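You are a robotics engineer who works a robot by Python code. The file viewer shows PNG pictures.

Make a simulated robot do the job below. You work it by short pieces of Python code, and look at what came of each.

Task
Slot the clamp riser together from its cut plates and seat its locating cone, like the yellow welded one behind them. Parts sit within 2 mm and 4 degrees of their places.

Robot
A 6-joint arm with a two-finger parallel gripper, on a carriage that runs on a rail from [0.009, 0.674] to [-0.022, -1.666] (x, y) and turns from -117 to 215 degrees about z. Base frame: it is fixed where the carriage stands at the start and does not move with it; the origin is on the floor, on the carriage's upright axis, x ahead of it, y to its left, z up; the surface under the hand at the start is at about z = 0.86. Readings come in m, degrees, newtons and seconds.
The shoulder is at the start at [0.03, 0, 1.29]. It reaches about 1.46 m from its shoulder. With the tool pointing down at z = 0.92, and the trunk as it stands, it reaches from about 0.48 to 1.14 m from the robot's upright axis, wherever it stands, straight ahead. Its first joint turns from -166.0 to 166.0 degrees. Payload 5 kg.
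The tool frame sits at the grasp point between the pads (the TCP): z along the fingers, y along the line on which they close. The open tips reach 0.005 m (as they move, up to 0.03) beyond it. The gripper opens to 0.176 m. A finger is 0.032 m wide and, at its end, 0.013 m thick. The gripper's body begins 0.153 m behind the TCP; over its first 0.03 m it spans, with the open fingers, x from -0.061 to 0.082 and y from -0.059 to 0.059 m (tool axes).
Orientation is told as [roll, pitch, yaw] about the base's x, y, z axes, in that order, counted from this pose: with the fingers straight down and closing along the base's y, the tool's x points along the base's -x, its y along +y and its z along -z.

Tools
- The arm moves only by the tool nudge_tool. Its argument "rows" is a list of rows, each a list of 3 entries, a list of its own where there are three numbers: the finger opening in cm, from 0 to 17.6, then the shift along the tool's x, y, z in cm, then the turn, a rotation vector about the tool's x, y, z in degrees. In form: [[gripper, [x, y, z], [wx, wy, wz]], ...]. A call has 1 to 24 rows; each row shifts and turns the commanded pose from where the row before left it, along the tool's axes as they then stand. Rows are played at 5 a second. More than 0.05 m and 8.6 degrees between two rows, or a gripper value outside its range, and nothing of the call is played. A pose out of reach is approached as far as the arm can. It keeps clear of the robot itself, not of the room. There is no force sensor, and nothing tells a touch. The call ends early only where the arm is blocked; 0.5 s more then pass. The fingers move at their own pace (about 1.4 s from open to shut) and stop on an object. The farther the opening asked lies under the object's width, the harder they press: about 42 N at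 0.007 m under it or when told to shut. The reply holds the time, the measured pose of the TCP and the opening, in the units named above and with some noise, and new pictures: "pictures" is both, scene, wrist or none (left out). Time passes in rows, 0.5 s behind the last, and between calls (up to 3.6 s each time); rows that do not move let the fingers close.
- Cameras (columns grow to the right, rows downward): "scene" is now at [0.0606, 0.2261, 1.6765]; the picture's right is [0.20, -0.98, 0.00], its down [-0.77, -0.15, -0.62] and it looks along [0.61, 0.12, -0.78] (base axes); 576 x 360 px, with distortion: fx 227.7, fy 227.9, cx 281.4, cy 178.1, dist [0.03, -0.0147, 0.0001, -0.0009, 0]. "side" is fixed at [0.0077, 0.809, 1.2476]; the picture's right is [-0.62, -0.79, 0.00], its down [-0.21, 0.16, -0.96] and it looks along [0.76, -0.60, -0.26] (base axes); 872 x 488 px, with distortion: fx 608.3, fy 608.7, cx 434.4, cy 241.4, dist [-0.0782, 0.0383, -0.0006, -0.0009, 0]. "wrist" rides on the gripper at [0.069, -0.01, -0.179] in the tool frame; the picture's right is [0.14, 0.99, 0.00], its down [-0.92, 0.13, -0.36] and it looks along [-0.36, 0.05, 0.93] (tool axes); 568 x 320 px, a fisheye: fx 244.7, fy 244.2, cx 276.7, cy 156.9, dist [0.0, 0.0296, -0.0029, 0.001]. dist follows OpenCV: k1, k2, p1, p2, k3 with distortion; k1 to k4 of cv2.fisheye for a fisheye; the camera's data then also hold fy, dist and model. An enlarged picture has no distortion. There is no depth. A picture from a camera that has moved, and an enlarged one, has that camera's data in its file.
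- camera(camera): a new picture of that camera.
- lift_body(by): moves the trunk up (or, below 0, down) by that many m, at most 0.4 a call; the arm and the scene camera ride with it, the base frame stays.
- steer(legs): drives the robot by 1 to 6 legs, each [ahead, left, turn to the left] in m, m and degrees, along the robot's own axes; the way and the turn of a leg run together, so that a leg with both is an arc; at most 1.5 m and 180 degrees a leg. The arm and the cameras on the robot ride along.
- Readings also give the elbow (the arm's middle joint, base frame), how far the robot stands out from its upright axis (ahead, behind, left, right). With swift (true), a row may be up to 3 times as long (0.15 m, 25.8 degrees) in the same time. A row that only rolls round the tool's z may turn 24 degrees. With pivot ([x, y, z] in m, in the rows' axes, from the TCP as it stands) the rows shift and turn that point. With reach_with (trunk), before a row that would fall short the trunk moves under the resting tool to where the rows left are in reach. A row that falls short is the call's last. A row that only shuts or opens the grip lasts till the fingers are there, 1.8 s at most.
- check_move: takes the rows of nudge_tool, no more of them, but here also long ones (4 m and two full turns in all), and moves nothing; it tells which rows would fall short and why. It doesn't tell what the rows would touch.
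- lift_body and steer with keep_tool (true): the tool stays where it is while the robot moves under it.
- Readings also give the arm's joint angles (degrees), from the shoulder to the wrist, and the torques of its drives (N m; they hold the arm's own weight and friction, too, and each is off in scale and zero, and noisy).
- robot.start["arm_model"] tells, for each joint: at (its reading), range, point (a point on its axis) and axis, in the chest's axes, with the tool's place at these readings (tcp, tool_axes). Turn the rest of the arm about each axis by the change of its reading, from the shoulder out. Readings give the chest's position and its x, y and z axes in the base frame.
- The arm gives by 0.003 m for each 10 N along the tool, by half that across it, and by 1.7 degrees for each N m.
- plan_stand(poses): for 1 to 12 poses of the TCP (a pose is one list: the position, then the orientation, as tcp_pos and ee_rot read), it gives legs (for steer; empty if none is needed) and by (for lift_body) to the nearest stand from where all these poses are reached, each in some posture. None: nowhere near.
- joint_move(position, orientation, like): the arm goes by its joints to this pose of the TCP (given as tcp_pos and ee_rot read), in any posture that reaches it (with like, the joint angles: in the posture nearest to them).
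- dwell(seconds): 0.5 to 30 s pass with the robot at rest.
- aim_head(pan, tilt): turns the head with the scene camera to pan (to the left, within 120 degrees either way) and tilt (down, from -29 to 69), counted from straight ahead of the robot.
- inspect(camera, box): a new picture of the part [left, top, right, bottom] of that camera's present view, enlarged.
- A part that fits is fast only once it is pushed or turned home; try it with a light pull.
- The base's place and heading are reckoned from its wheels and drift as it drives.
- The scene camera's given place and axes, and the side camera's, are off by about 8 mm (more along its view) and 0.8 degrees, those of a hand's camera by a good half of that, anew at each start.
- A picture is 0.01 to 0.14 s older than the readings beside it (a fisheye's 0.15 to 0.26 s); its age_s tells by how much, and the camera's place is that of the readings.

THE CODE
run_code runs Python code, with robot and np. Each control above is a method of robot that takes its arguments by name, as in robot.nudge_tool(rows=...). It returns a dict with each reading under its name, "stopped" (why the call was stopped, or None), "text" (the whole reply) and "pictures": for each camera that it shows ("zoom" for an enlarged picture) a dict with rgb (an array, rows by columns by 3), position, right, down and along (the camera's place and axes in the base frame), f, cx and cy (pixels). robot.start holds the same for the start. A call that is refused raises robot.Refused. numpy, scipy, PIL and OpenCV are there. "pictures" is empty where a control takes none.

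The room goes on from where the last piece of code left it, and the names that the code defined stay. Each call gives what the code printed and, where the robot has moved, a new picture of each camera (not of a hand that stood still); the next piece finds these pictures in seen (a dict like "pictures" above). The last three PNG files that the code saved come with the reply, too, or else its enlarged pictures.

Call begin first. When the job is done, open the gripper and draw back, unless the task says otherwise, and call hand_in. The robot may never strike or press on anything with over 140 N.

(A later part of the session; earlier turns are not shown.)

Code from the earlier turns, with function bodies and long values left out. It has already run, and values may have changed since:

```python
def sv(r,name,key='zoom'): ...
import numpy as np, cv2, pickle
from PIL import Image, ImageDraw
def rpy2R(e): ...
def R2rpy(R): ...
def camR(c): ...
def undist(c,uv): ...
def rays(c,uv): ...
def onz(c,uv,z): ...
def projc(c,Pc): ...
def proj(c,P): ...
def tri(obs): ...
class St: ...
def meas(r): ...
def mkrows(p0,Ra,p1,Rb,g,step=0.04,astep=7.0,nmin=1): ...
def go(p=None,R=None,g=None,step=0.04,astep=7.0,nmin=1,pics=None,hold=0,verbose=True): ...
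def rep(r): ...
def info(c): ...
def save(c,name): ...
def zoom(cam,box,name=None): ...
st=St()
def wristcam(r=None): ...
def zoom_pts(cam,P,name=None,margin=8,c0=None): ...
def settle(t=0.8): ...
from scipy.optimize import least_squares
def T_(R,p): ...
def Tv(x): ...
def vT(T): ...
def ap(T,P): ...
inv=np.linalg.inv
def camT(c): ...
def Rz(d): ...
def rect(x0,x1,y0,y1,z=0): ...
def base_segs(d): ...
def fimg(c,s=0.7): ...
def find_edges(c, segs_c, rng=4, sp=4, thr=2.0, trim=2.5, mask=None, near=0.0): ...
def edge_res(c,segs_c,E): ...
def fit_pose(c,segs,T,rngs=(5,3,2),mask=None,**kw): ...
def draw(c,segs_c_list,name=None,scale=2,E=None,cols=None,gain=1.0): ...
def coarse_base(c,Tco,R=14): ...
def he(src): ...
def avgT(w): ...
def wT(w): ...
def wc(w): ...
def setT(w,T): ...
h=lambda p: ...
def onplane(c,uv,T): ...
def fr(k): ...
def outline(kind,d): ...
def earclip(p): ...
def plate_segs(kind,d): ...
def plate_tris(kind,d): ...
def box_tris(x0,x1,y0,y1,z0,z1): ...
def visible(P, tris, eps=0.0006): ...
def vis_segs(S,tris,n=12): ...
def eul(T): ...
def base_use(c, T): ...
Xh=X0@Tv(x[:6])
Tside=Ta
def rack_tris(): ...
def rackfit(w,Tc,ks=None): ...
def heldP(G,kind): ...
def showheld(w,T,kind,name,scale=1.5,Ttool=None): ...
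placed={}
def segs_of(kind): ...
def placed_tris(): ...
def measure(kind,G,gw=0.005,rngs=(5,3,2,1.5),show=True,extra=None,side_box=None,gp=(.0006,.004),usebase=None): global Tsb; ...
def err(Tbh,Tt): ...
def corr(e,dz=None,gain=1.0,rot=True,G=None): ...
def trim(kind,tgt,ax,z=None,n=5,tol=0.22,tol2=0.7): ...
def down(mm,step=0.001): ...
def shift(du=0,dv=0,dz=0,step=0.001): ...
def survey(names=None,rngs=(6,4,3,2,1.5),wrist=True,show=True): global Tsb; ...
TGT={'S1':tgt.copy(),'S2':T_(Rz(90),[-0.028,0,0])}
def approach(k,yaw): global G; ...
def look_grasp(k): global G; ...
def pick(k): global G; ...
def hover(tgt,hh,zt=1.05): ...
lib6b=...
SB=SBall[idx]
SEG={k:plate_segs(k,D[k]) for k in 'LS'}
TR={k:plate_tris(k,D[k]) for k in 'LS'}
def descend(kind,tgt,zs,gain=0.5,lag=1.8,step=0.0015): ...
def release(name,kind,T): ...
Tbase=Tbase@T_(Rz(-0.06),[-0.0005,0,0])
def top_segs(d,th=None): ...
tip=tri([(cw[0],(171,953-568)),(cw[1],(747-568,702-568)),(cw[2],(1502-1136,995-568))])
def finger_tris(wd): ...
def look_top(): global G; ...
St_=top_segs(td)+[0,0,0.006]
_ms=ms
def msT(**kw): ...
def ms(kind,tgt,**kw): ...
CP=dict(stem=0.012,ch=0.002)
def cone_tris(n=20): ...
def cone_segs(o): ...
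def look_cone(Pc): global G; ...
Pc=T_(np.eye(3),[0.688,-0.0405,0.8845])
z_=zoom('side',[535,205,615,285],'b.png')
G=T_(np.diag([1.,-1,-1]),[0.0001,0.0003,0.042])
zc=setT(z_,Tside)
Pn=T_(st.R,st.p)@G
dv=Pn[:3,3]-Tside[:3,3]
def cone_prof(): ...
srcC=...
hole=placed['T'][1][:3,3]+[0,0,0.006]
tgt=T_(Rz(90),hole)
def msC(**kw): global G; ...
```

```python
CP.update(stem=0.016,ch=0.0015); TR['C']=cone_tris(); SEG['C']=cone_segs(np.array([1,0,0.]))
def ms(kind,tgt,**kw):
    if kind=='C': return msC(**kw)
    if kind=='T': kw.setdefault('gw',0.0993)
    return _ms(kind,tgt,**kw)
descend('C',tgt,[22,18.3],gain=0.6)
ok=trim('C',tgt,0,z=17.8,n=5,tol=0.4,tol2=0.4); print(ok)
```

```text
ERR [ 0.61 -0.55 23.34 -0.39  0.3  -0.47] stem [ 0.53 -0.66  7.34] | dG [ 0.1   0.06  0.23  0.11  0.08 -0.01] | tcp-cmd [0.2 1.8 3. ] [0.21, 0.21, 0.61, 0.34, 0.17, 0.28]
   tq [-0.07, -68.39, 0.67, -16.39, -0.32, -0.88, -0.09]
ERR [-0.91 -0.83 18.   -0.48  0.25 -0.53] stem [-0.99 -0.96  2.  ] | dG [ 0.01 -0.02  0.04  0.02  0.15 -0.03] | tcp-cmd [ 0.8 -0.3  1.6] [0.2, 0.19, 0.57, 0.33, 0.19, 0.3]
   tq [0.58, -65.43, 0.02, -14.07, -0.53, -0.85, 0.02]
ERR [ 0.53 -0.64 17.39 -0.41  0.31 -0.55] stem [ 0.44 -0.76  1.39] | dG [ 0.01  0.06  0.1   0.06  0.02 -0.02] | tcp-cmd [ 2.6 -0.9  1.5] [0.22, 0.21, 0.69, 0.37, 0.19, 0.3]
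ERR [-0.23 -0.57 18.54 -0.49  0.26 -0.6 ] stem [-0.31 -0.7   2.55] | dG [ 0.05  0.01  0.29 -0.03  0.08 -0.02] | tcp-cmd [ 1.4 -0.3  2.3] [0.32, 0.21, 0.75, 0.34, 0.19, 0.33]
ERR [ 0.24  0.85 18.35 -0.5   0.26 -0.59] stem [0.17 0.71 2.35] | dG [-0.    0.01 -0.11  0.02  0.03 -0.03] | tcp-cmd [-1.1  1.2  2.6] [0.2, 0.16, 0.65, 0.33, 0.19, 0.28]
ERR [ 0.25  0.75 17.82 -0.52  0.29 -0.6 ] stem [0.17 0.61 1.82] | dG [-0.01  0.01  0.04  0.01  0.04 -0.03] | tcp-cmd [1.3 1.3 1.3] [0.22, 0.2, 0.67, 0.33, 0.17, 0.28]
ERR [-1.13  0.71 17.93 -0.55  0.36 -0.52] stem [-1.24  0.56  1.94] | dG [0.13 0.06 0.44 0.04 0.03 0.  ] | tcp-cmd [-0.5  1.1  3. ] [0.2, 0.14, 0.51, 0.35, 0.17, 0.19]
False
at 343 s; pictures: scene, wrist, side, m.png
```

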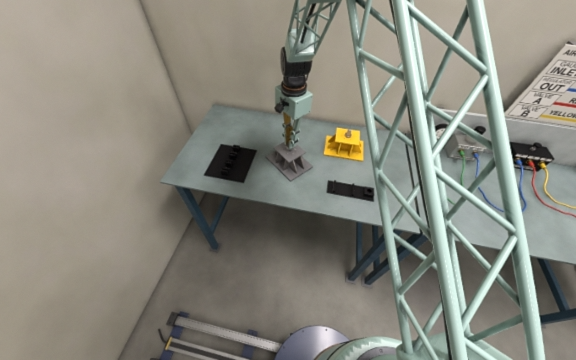

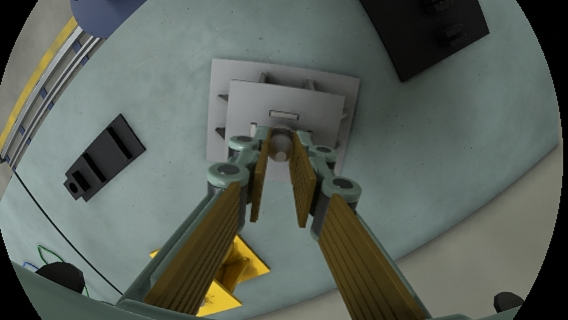

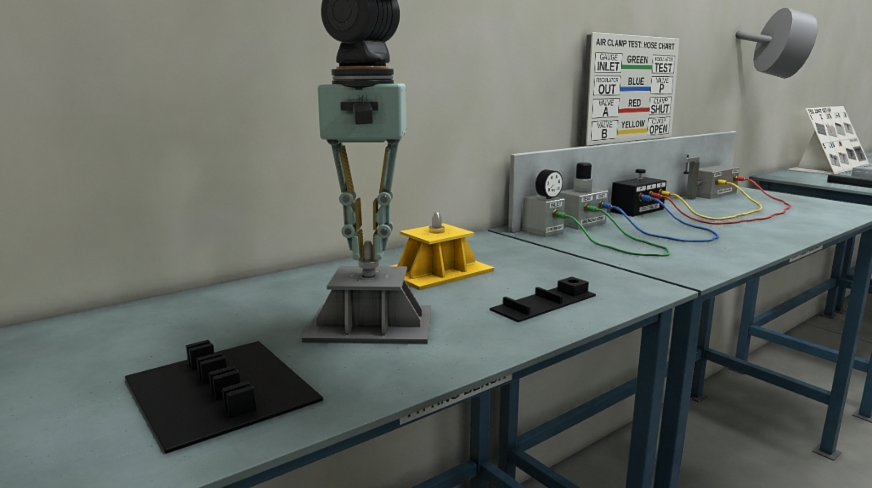

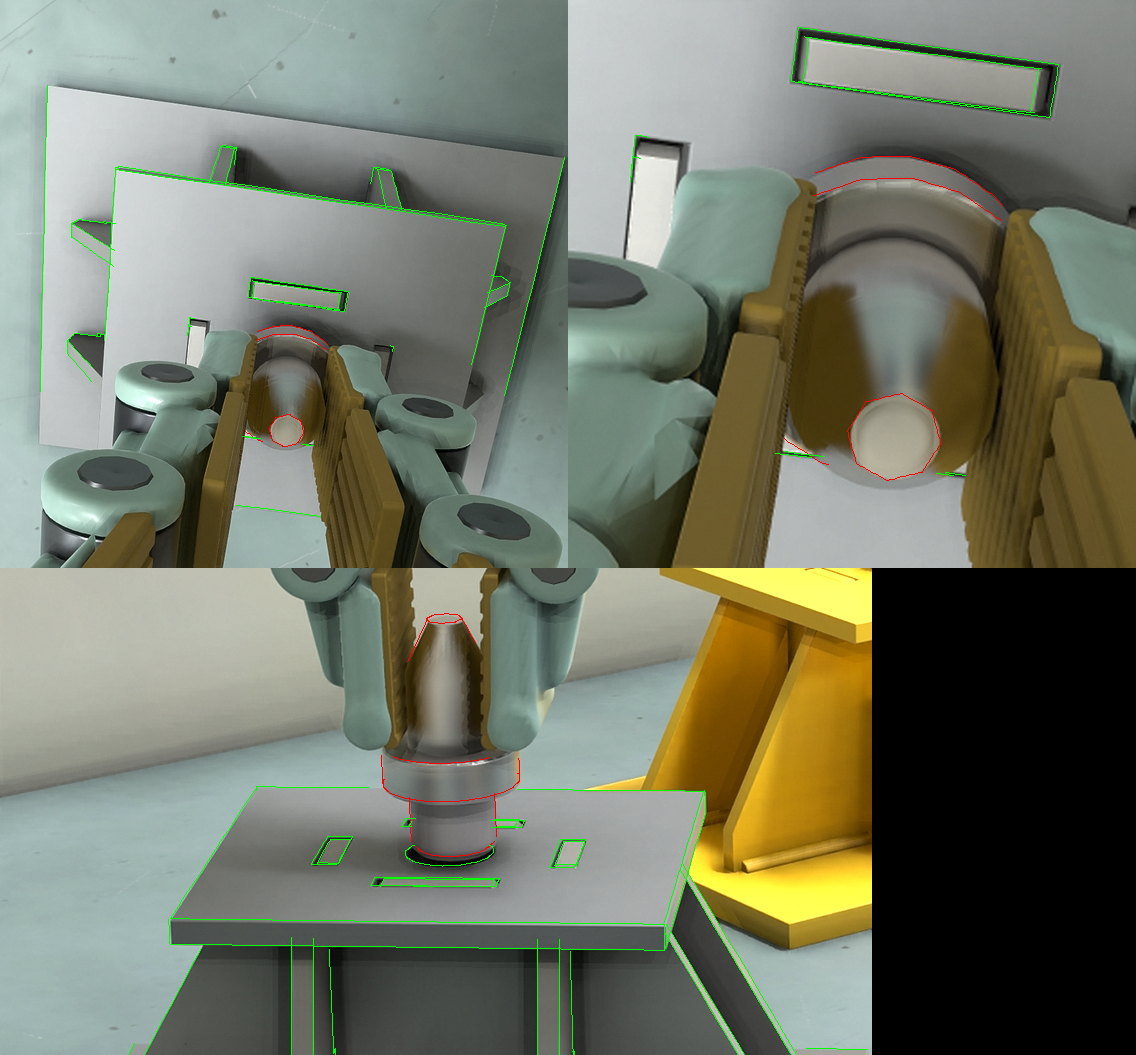

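```python
ok=descend('C',tgt,[13.5,9,4],gain=0.5,step=0.001)
```

```text
ERR [ 0.42  0.34 13.   -0.52  0.27 -0.58] stem [ 0.35  0.2  -3.  ] | dG [-0.1  -0.06 -0.37 -0.02  0.02 -0.03] | tcp-cmd [0.2 1.9 2.5] [0.21, 0.23, 0.61, 0.36, 0.2, 0.32]
   tq [-0.17, -67.65, -0.97, -15.91, -0.32, -0.88, -0.16]
ERR [ 0.28 -0.18  8.85 -0.52  0.19 -0.59] stem [ 0.22 -0.33 -7.15] | dG [-0.06 -0.06 -0.14 -0.04  0.03 -0.02] | tcp-cmd [1.  1.2 1.8] [0.18, 0.25, 0.55, 0.33, 0.16, 0.27]
   tq [-0.03, -68.51, -0.52, -14.68, -0.41, -0.88, 0.21]
ERR [ 1.9  -0.53  5.08 -0.52  0.21 -0.63] stem [  1.85  -0.67 -10.92] | dG [ 0.   -0.06 -0.05 -0.03  0.02 -0.02] | tcp-cmd [2.5 1.5 1.7] [0.34, 0.18, 0.41, 0.32, 0.24, 0.29]
   tq [-0.04, -69.36, -0.19, -14.8, -0.47, -0.77, 0.08]
at 349 s; pictures: scene, wrist, side, m.png
```

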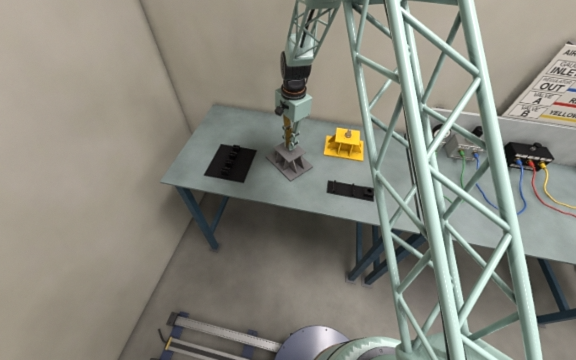

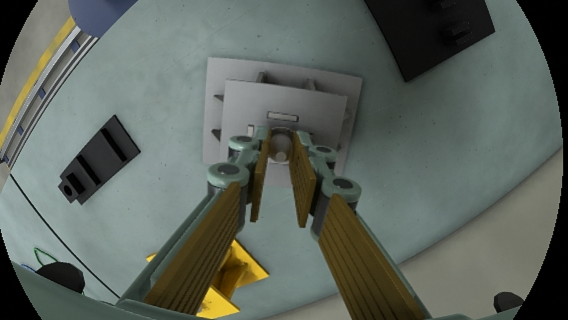

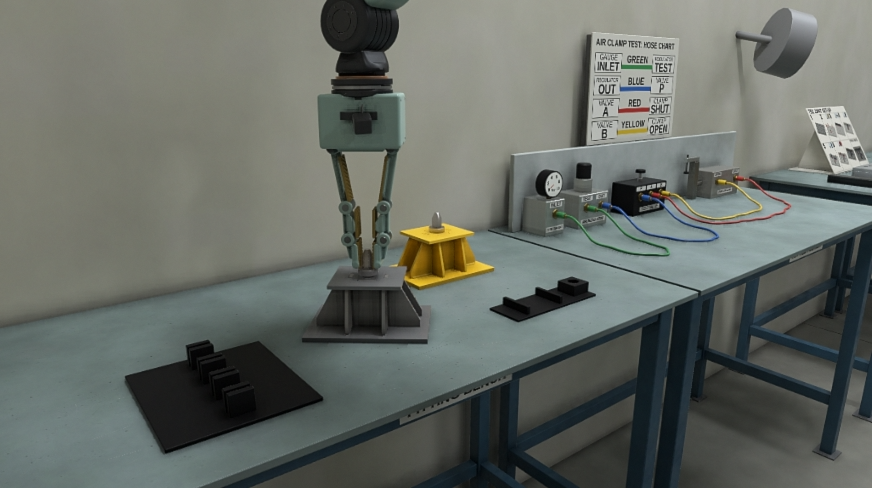

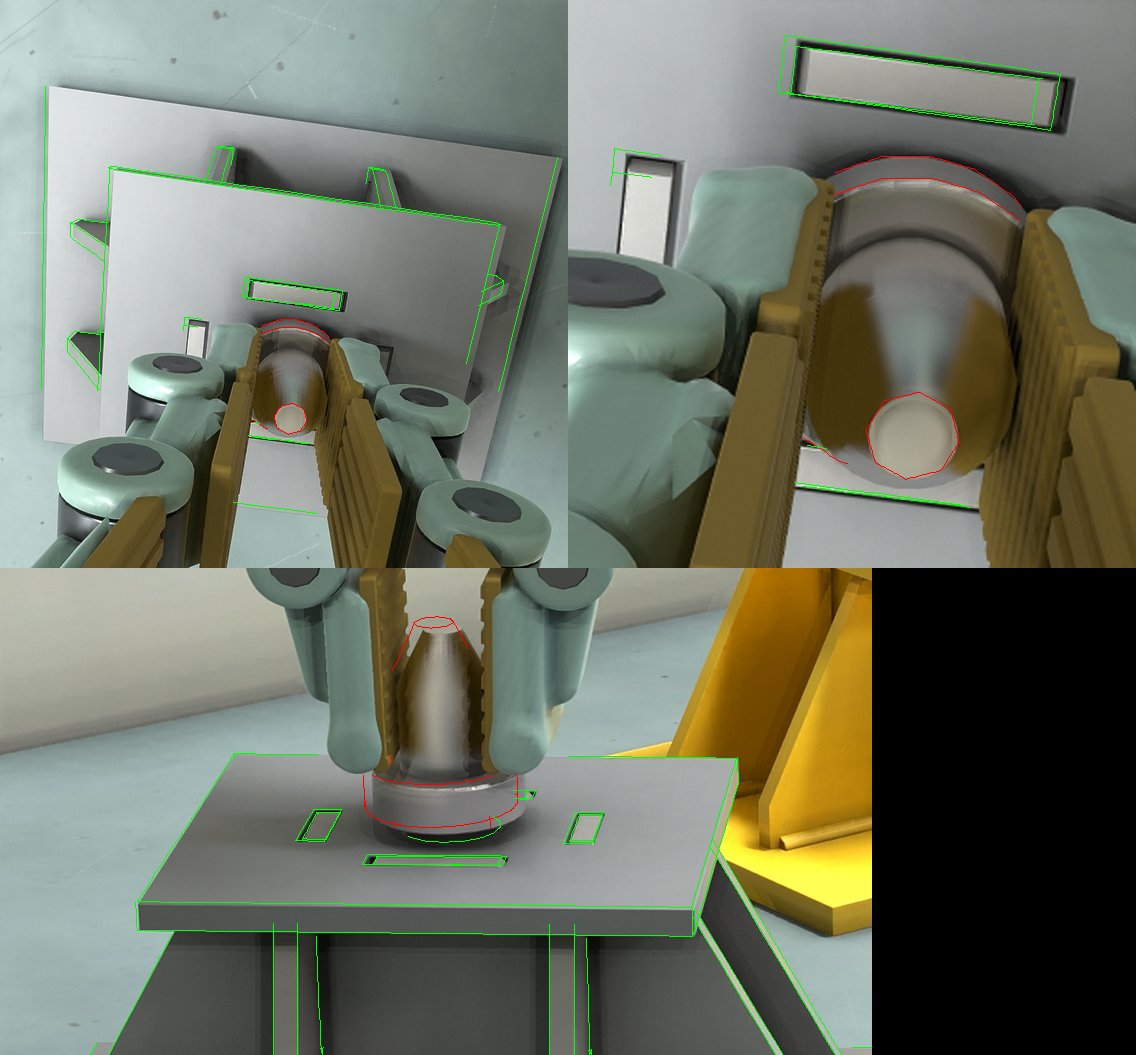

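```python
shift(0,0,-3); shift(0,0,-2.2); e=msC(rngs=(9,7,5,3,2)); print(st.r['joint torques'])
```

```text
ERR [ 0.45 -0.11  0.99 -0.62  0.32 -0.57] stem [  0.36  -0.29 -15.01] | dG [ 0.05  0.11  0.37  0.09  0.11 -0.01] | tcp-cmd [1.1 1.5 2.8] [0.43, 0.27, 1.29, 0.59, 0.25, 0.32]
[-0.31, -65.86, -0.94, -13.78, -0.31, -0.94, 0.08]
at 351 s; pictures: scene, wrist, side, m.png
```

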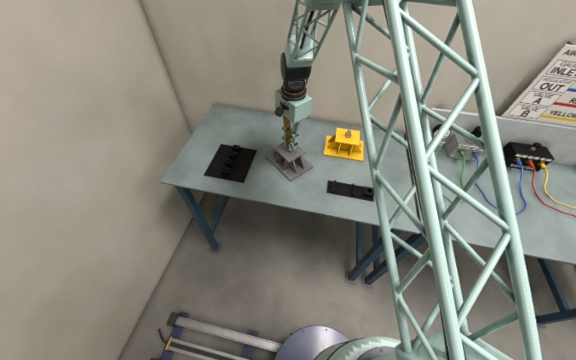

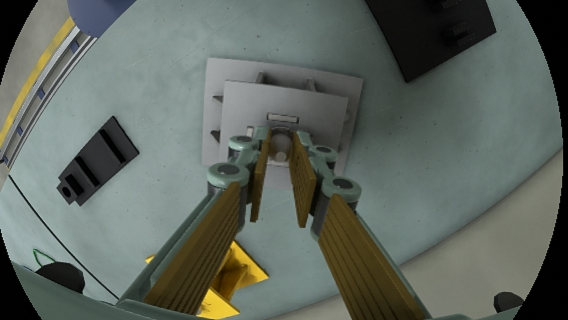

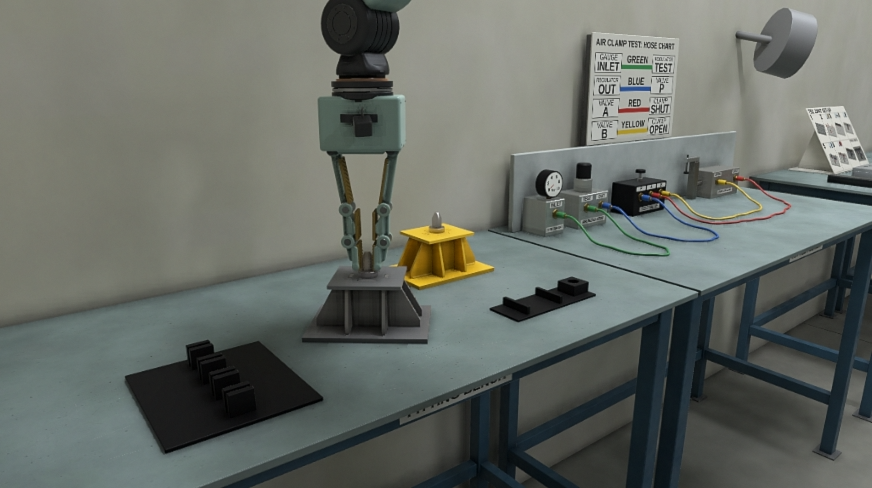

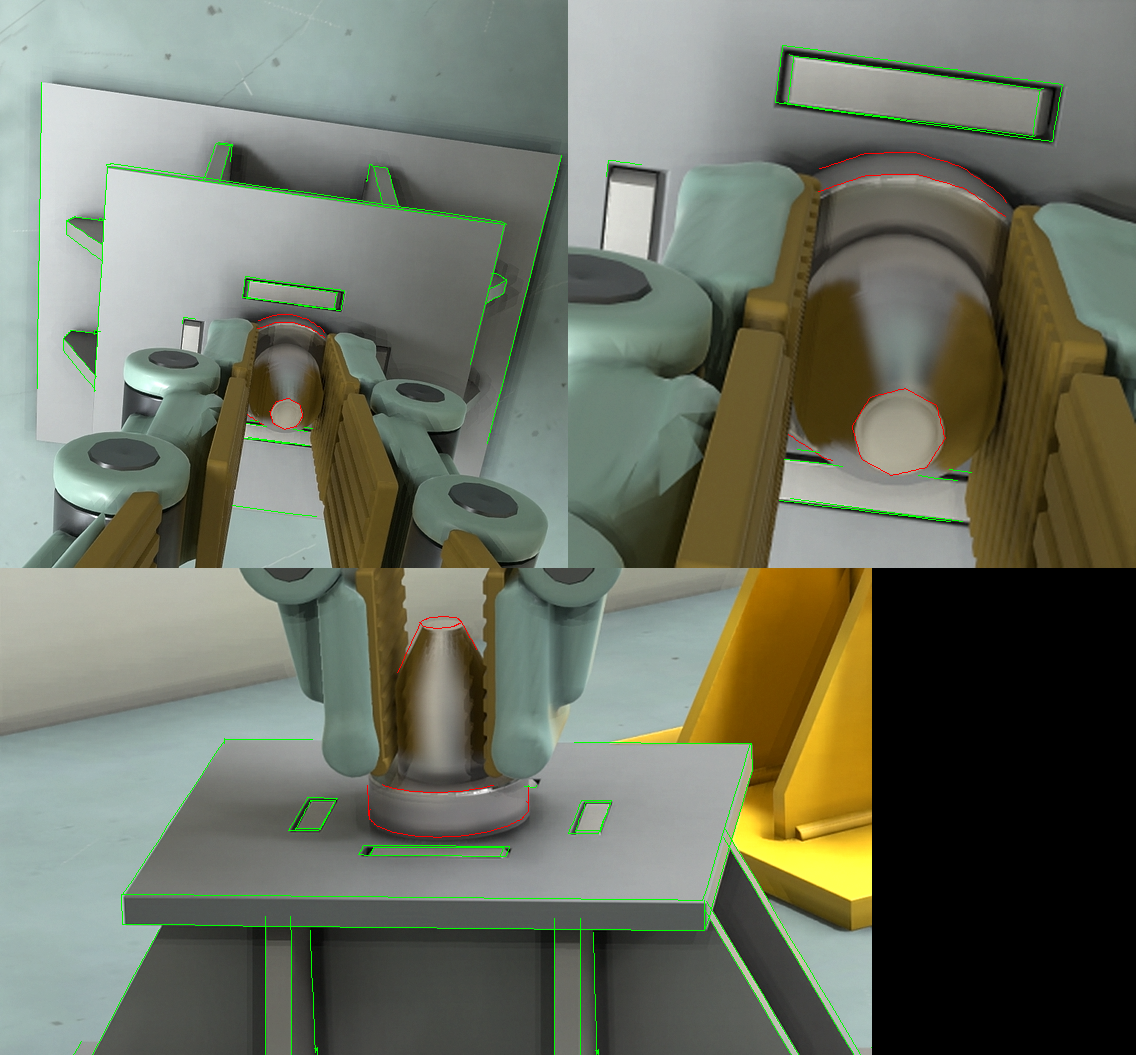

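```python
shift(0,0,-2.0); e=msC(rngs=(9,7,5,3,2),show=False); print(st.r['joint torques'])
shift(0,0,0.8)
go(g=2.4,hold=3,verbose=False); go(g=4.0,hold=2,verbose=False)
go(st.p+[0,0,0.05],step=0.008,verbose=False)
go([Tbase[0,3],Tbase[1,3],1.06],g=15,hold=3,verbose=False); settle()
z_=zoom('side',[296,238,440,350],'a.png')
z2=zoom_pts('wrist',ap(Tbase,np.array([[x,y,z] for x in(-.095,.095) for y in(-.07,.07) for z in(0,.08)])),'b.png',margin=2)
```

```text
ERR [ 0.52 -0.13  0.99 -0.59  0.29 -0.61] stem [  0.44  -0.3  -15.01] | dG [ 0.04  0.05  0.2   0.01 -0.08 -0.04] | tcp-cmd [1.1 1.6 4.8] [0.38, 0.31, 1.3, 0.63, 0.24, 0.49]
[-2.52, -60.17, -0.28, -12.05, 0.37, -1.19, 0.15]
at 359 s; pictures: scene, wrist, side, a.png, b.png
```

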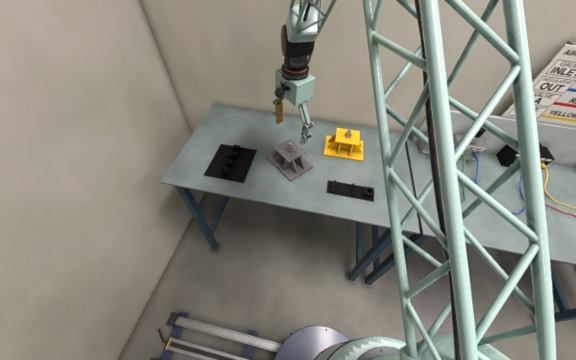

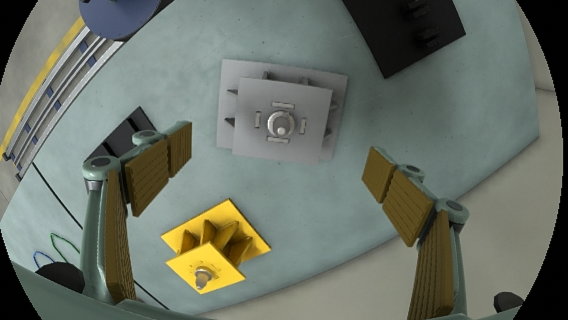

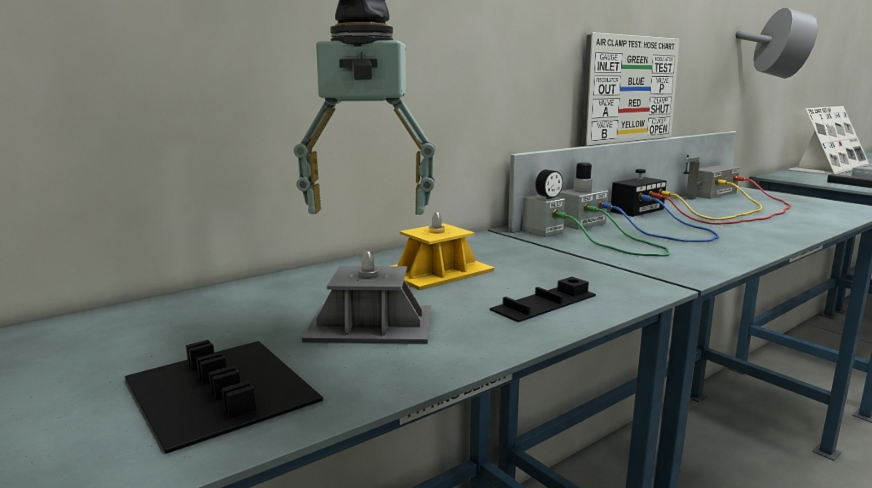

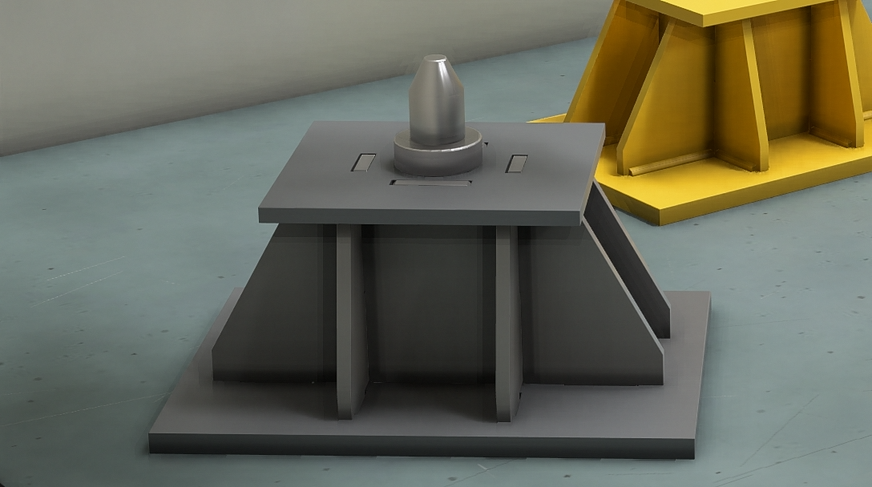

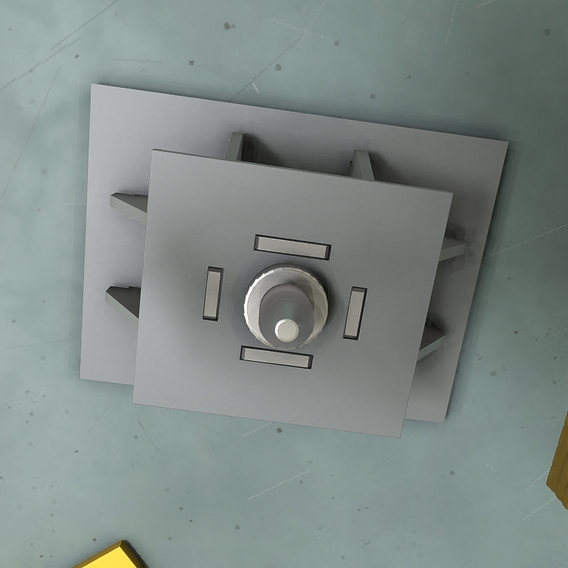

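```python
survey(names=['S1','S2','L1','L2','T'],show=False,rngs=(6,4,2,1.5))
z3=zoom('side',[345,245,395,285]); z4=zoom('side',[412,206,462,246])
W=Image.new('RGB',(872,974)); W.paste(Image.fromarray(z3['rgb']),(0,0)); W.paste(Image.fromarray(z4['rgb']),(0,487)); W.save('a.png')
# cone pose from the side and two wrist views
obsC=[(z3,st.sv['Ts'])]
cp_=ap(Tbase,TR['C'].reshape(-1,3)+[0,0,.076])
obsC.append((zoom_pts('wrist',cp_,margin=10),st.sv['Twb']))
go([Tbase[0,3]-0.05,Tbase[1,3]-0.06,1.06],[0,0,50],verbose=False); settle(); survey(names=['S1','S2','L1','L2','T'],show=False,rngs=(6,4,2,1.5))
obsC.append((zoom_pts('wrist',cp_,margin=10),st.sv['Twb']))
Tcn=T_(np.eye(3),hole)
for rg in(10,6,3):
    O=[]
    for c_,Tcb in obsC:
        S=cone_segs(inv(Tcb@Tcn)[:3,3]); S=S[S[:,:,2].min(1)>-0.0001]; tr=ap(Tcb@Tcn,TR['C'])
        O.append((c_,Tcb,S,find_edges(c_,ap(Tcb@Tcn,S),rng=rg,mask=lambda P,uv:visible(P,tr),near=.5),tr))
    s=least_squares(lambda x:np.r_[np.concatenate([edge_res(c_,ap(Tcb@Tcn@Tv(x),S),E) for c_,Tcb,S,E,tr in O]),x[5]*1e4],np.zeros(6),loss='cauchy',f_scale=1,x_scale=[.001]*3+[.01]*3); Tcn=Tcn@Tv(s.x)
print('cone',err(Tcn,T_(np.eye(3),[0,0,0.076])).round(2))
ims=[draw(c_,[vis_segs(ap(Tcb@Tcn,S),tr)],scale=.8) for c_,Tcb,S,E,tr in O]
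W=Image.new('RGB',(698+455*2,455)); W.paste(ims[0],(0,0)); W.paste(ims[1],(698,0)); W.paste(ims[2],(698+455,0)); W.save('b.png')
```

```text
S1 [ 0.23 -0.39  0.4  -0.33 -0.04 -0.04]
S2 [ 0.07  0.41  0.42 -0.16  0.12 -0.12]
L1 [ 0.35  0.03  0.36 -0.34 -0.07 -0.11]
L2 [ 0.2  -0.53  0.18 -0.49  0.01 -0.08]
T [ 0.4   0.57  0.37  0.1  -0.02 -0.49]
base moved (side) [ 0.04  0.15  0.05  0.01 -0.    0.  ] (wrist) [ 0.73 -0.34  0.02  0.05  0.07 -0.03]
S1 [ 0.22 -0.82  0.23 -0.25 -0.06  0.03]
S2 [ 0.01 -0.02  0.53 -0.43  0.09 -0.01]
L1 [ 0.11  0.65  0.6  -0.19 -0.09 -0.09]
L2 [ 0.04 -0.63  0.51 -1.06 -0.15 -0.36]
T [ 0.1   1.43  0.68  0.18 -0.05 -0.33]
base moved (side) [ 0.24 -0.4  -0.17 -0.03  0.04 -0.07] (wrist) [ 0.56  0.21  0.19  0.78 -0.08 -0.08]
cone [ 0.76  0.81  0.68 -0.12 -0.01  0.  ]
at 363 s; pictures: scene, wrist, side, a.png, b.png
```

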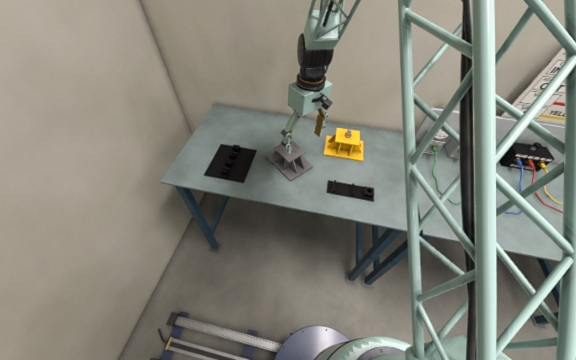

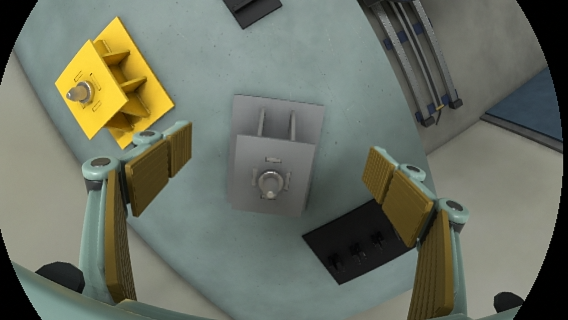

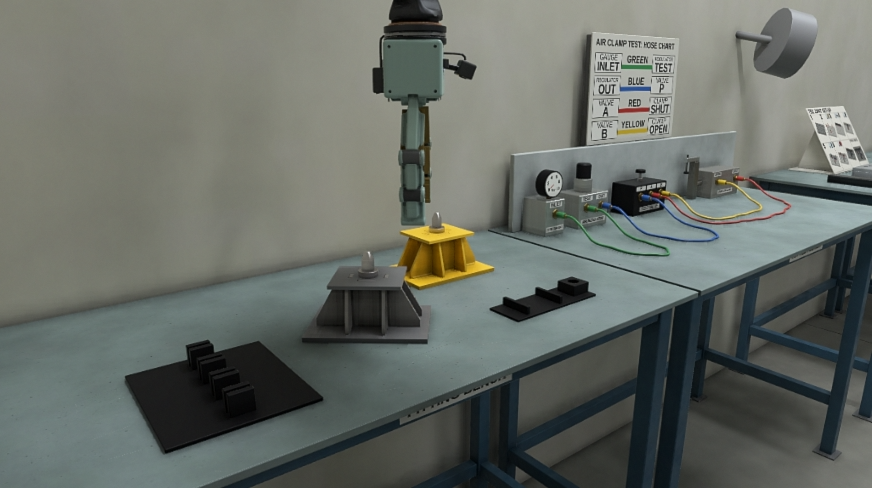

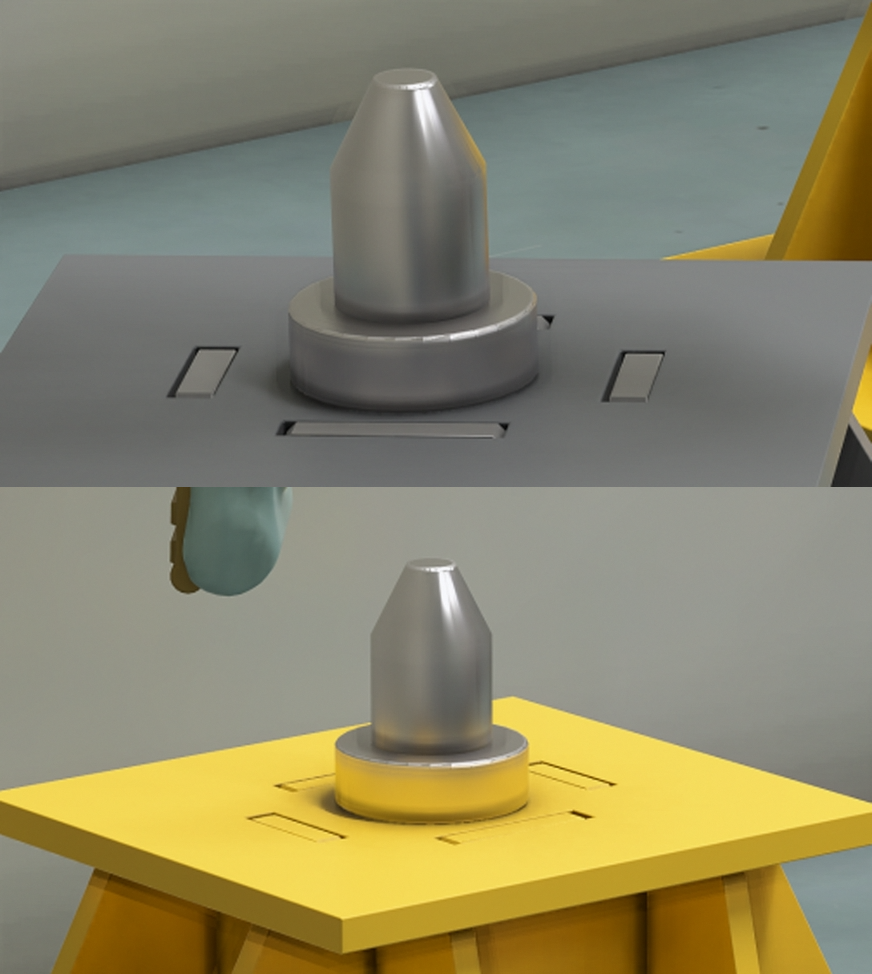

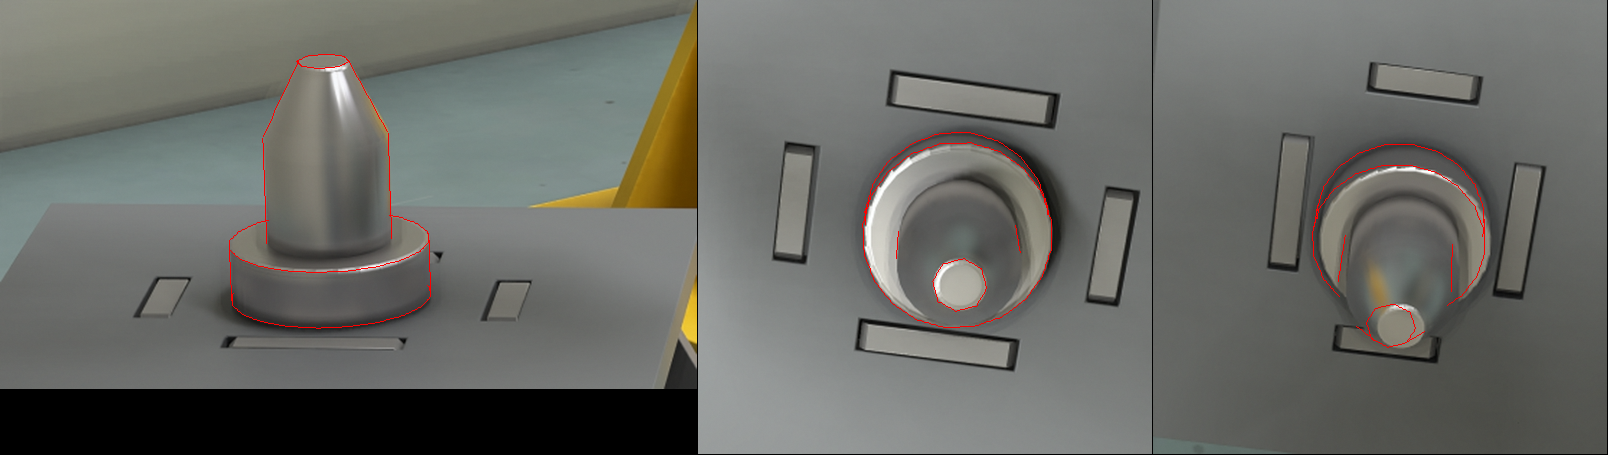

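```python
for n in ['S1','S2','L1','L2']: placed[n]=(n[0],TGT[n]@T_(np.eye(3),[0,0,.0003]))
placed['T']=('T',T_(Rz(-0.45),[0.0004,0.0006,0.0703]))
for yaw in(50,5,-40,-85):
    R_=rpy2R([0,0,yaw]); p=np.array([Tbase[0,3],Tbase[1,3],1.09])-R_@np.array([0.045,-0.008,0])
    go(p,R_,g=17.6,verbose=False); settle(); print('yaw',yaw); survey(names=['T'],show=(yaw==-40),rngs=(6,5,4,2,1.5))
    c_=zoom_pts('wrist',cp_,margin=10); obs2=[(z3,st.sv['Ts']),(c_,st.sv['Twb'])]; Tq=Tcn.copy()
    for rg in(10,6,3):
        O=[]
        for c_,Tcb in obs2:
            S=cone_segs(inv(Tcb@Tq)[:3,3]); S=S[S[:,:,2].min(1)>0.005]; tr=ap(Tcb@Tq,TR['C'])
            O.append((c_,Tcb,S,find_edges(c_,ap(Tcb@Tq,S),rng=rg,mask=lambda P,uv:visible(P,tr),near=.5),tr))
        s=least_squares(lambda x:np.r_[np.concatenate([edge_res(c_,ap(Tcb@Tq@Tv(x),S),E) for c_,Tcb,S,E,tr in O]),x[5]*1e4],np.zeros(6),loss='cauchy',f_scale=1,x_scale=[.001]*3+[.01]*3); Tq=Tq@Tv(s.x)
    print('cone',err(Tq,T_(np.eye(3),[0,0,0.076])).round(2))
go([0.68,0.15,1.17],[0,0,0],g=17.6); settle(2)
```

```text
yaw 50
T [ 0.41  0.91  0.45  0.14 -0.03 -0.46]
base moved (side) [ 0.04  0.18  0.1  -0.01 -0.01  0.  ] (wrist) [ 0.93  0.37 -0.42  0.48 -0.03 -0.07]
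cone [ 0.94  1.59  1.19  0.49 -0.64  0.  ]
yaw 5
T [ 0.53  1.04  0.52  0.15 -0.02 -0.46]
base moved (side) [-0.03 -0.14 -0.03 -0.03 -0.03  0.05] (wrist) [ 0.57  0.51  0.13  0.49 -0.03 -0.07]
cone [ 0.97  1.71  1.17  0.75 -0.38  0.  ]
yaw -40
T [ 0.38  1.16  0.58  0.17 -0.03 -0.41]
base moved (side) [ 0.09 -0.43 -0.15 -0.04 -0.01 -0.01] (wrist) [ 0.6  -0.54  0.23  0.52  0.13 -0.01]
cone [ 0.75  1.73  1.02  1.36 -0.06  0.  ]
yaw -85
T [ 0.21  1.24  0.65  0.15 -0.03 -0.43]
base moved (side) [ 0.22 -0.69 -0.28 -0.04  0.01 -0.04] (wrist) [ 0.78  0.11 -0.41  0.59  0.15 -0.12]
cone [0.5  1.8  1.09 1.27 0.17 0.  ]
t 375.7 tcp [0.6778 0.1505 1.1701] err mm [-2.2  0.5  0.1] rot [0.1, -0.1, -0.3] rerr [ 0.1 -0.1 -0.3] w 0.1754
at 378 s; pictures: scene, wrist, side, m.png
```

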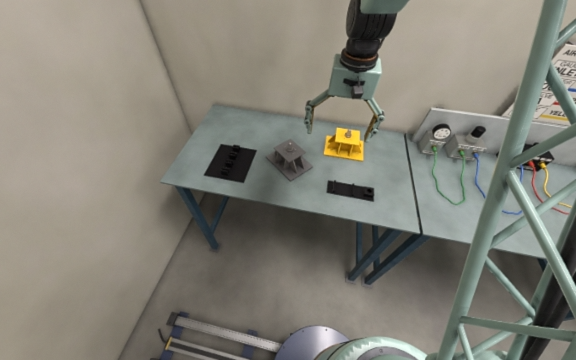

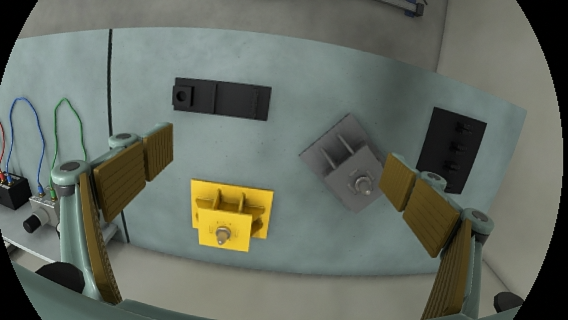

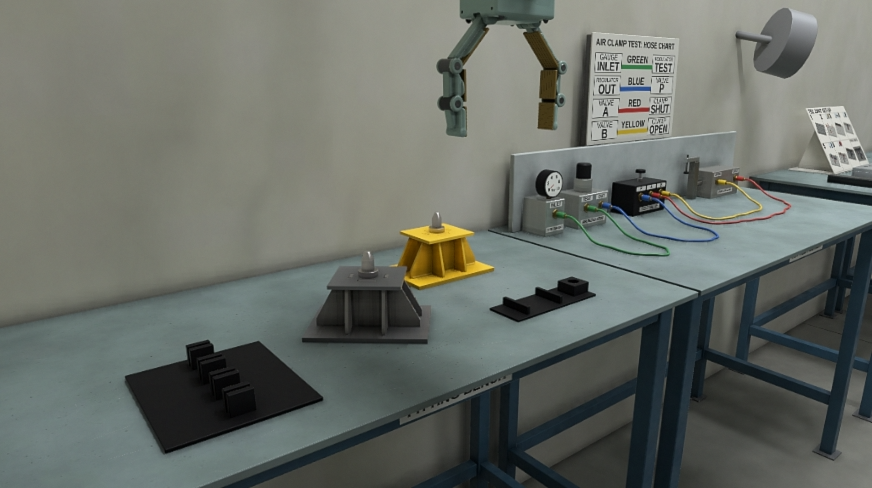

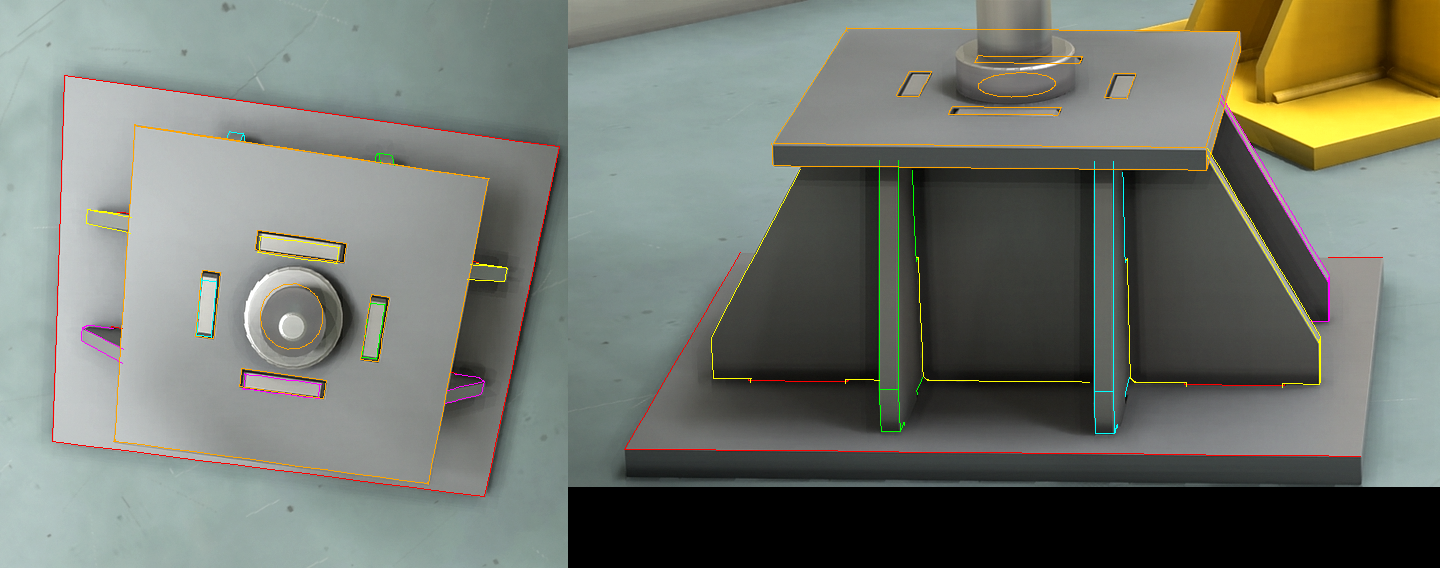

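```python
w1=st.sv['w1']; cz=obs2[1][0]; Tw=wT(w1); Ti=inv(Tw)
def fit4(c,S,T,tris,rngs=(5,3,2)):
    for rg in rngs:
        tr=ap(Ti,tris); E=find_edges(c,ap(Ti@T,S),rng=rg,mask=lambda P,uv:visible(P,tr),near=.5)
        s=least_squares(lambda x:edge_res(c,ap(Ti@T@T_(Rz(x[3]),x[:3]),S),E),np.zeros(4),loss='cauchy',f_scale=.5,x_scale=[.001]*3+[1]); T=T@T_(Rz(s.x[3]),s.x[:3])
    return T,np.median(abs(s.fun))
Tb_=Tw@st.sv['Twb']; tris=ap(Tb_,placed_tris()); lev=lambda T:T_(Rz(eul(T)[2]),T[:3,3])
B,m1=fit4(w1,SB[:4],lev(Tb_),tris); Tt_,m2=fit4(w1,St_[:4+16],lev(Tb_@placed['T'][1]),np.zeros((0,3,3)))
Cw=lev(Tb_@Tq); S=cone_segs((inv(Cw)@Tw)[:3,3]); S=S[S[:,:,2].min(1)>0.005]
Cw,m3=fit4(cz,S,Cw,ap(Cw,TR['C']),rngs=(8,4))
print('top',err(inv(B)@Tt_,TGT['T']).round(2),m1,m2); print('cone xy',((inv(B)@Cw)[:2,3]*1000).round(2),m3); print('base shift from start mm',((B[:2,3]-[0.7971,0.3268])*1000).round(1))
z_=zoom('side',[280,195,510,350],'a.png')
```

```text
top [ 0.37  0.08  1.07  0.    0.   -0.54] 0.06144044970118401 0.2808995257855855
cone xy [0.64 0.03] 0.38053955519659377
base shift from start mm [-0.   0.3]
at 378 s; pictures: a.png
```

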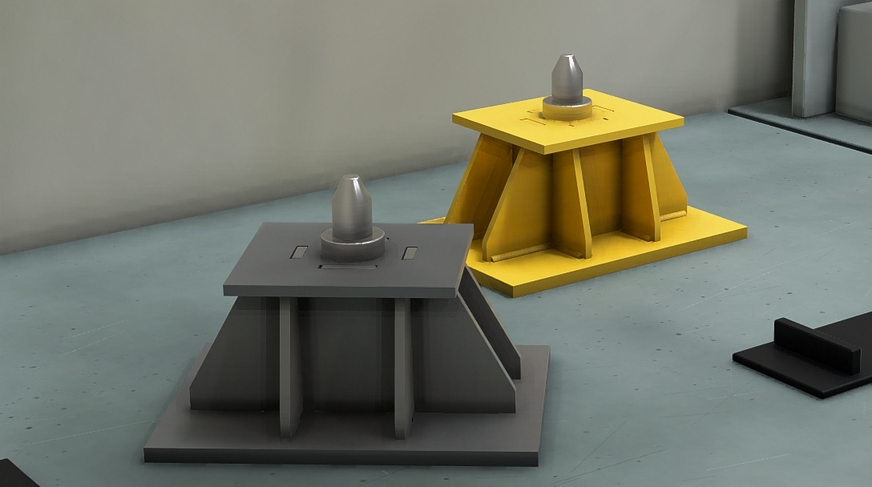

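Request:
hand_in()

```text
Handed in.
```

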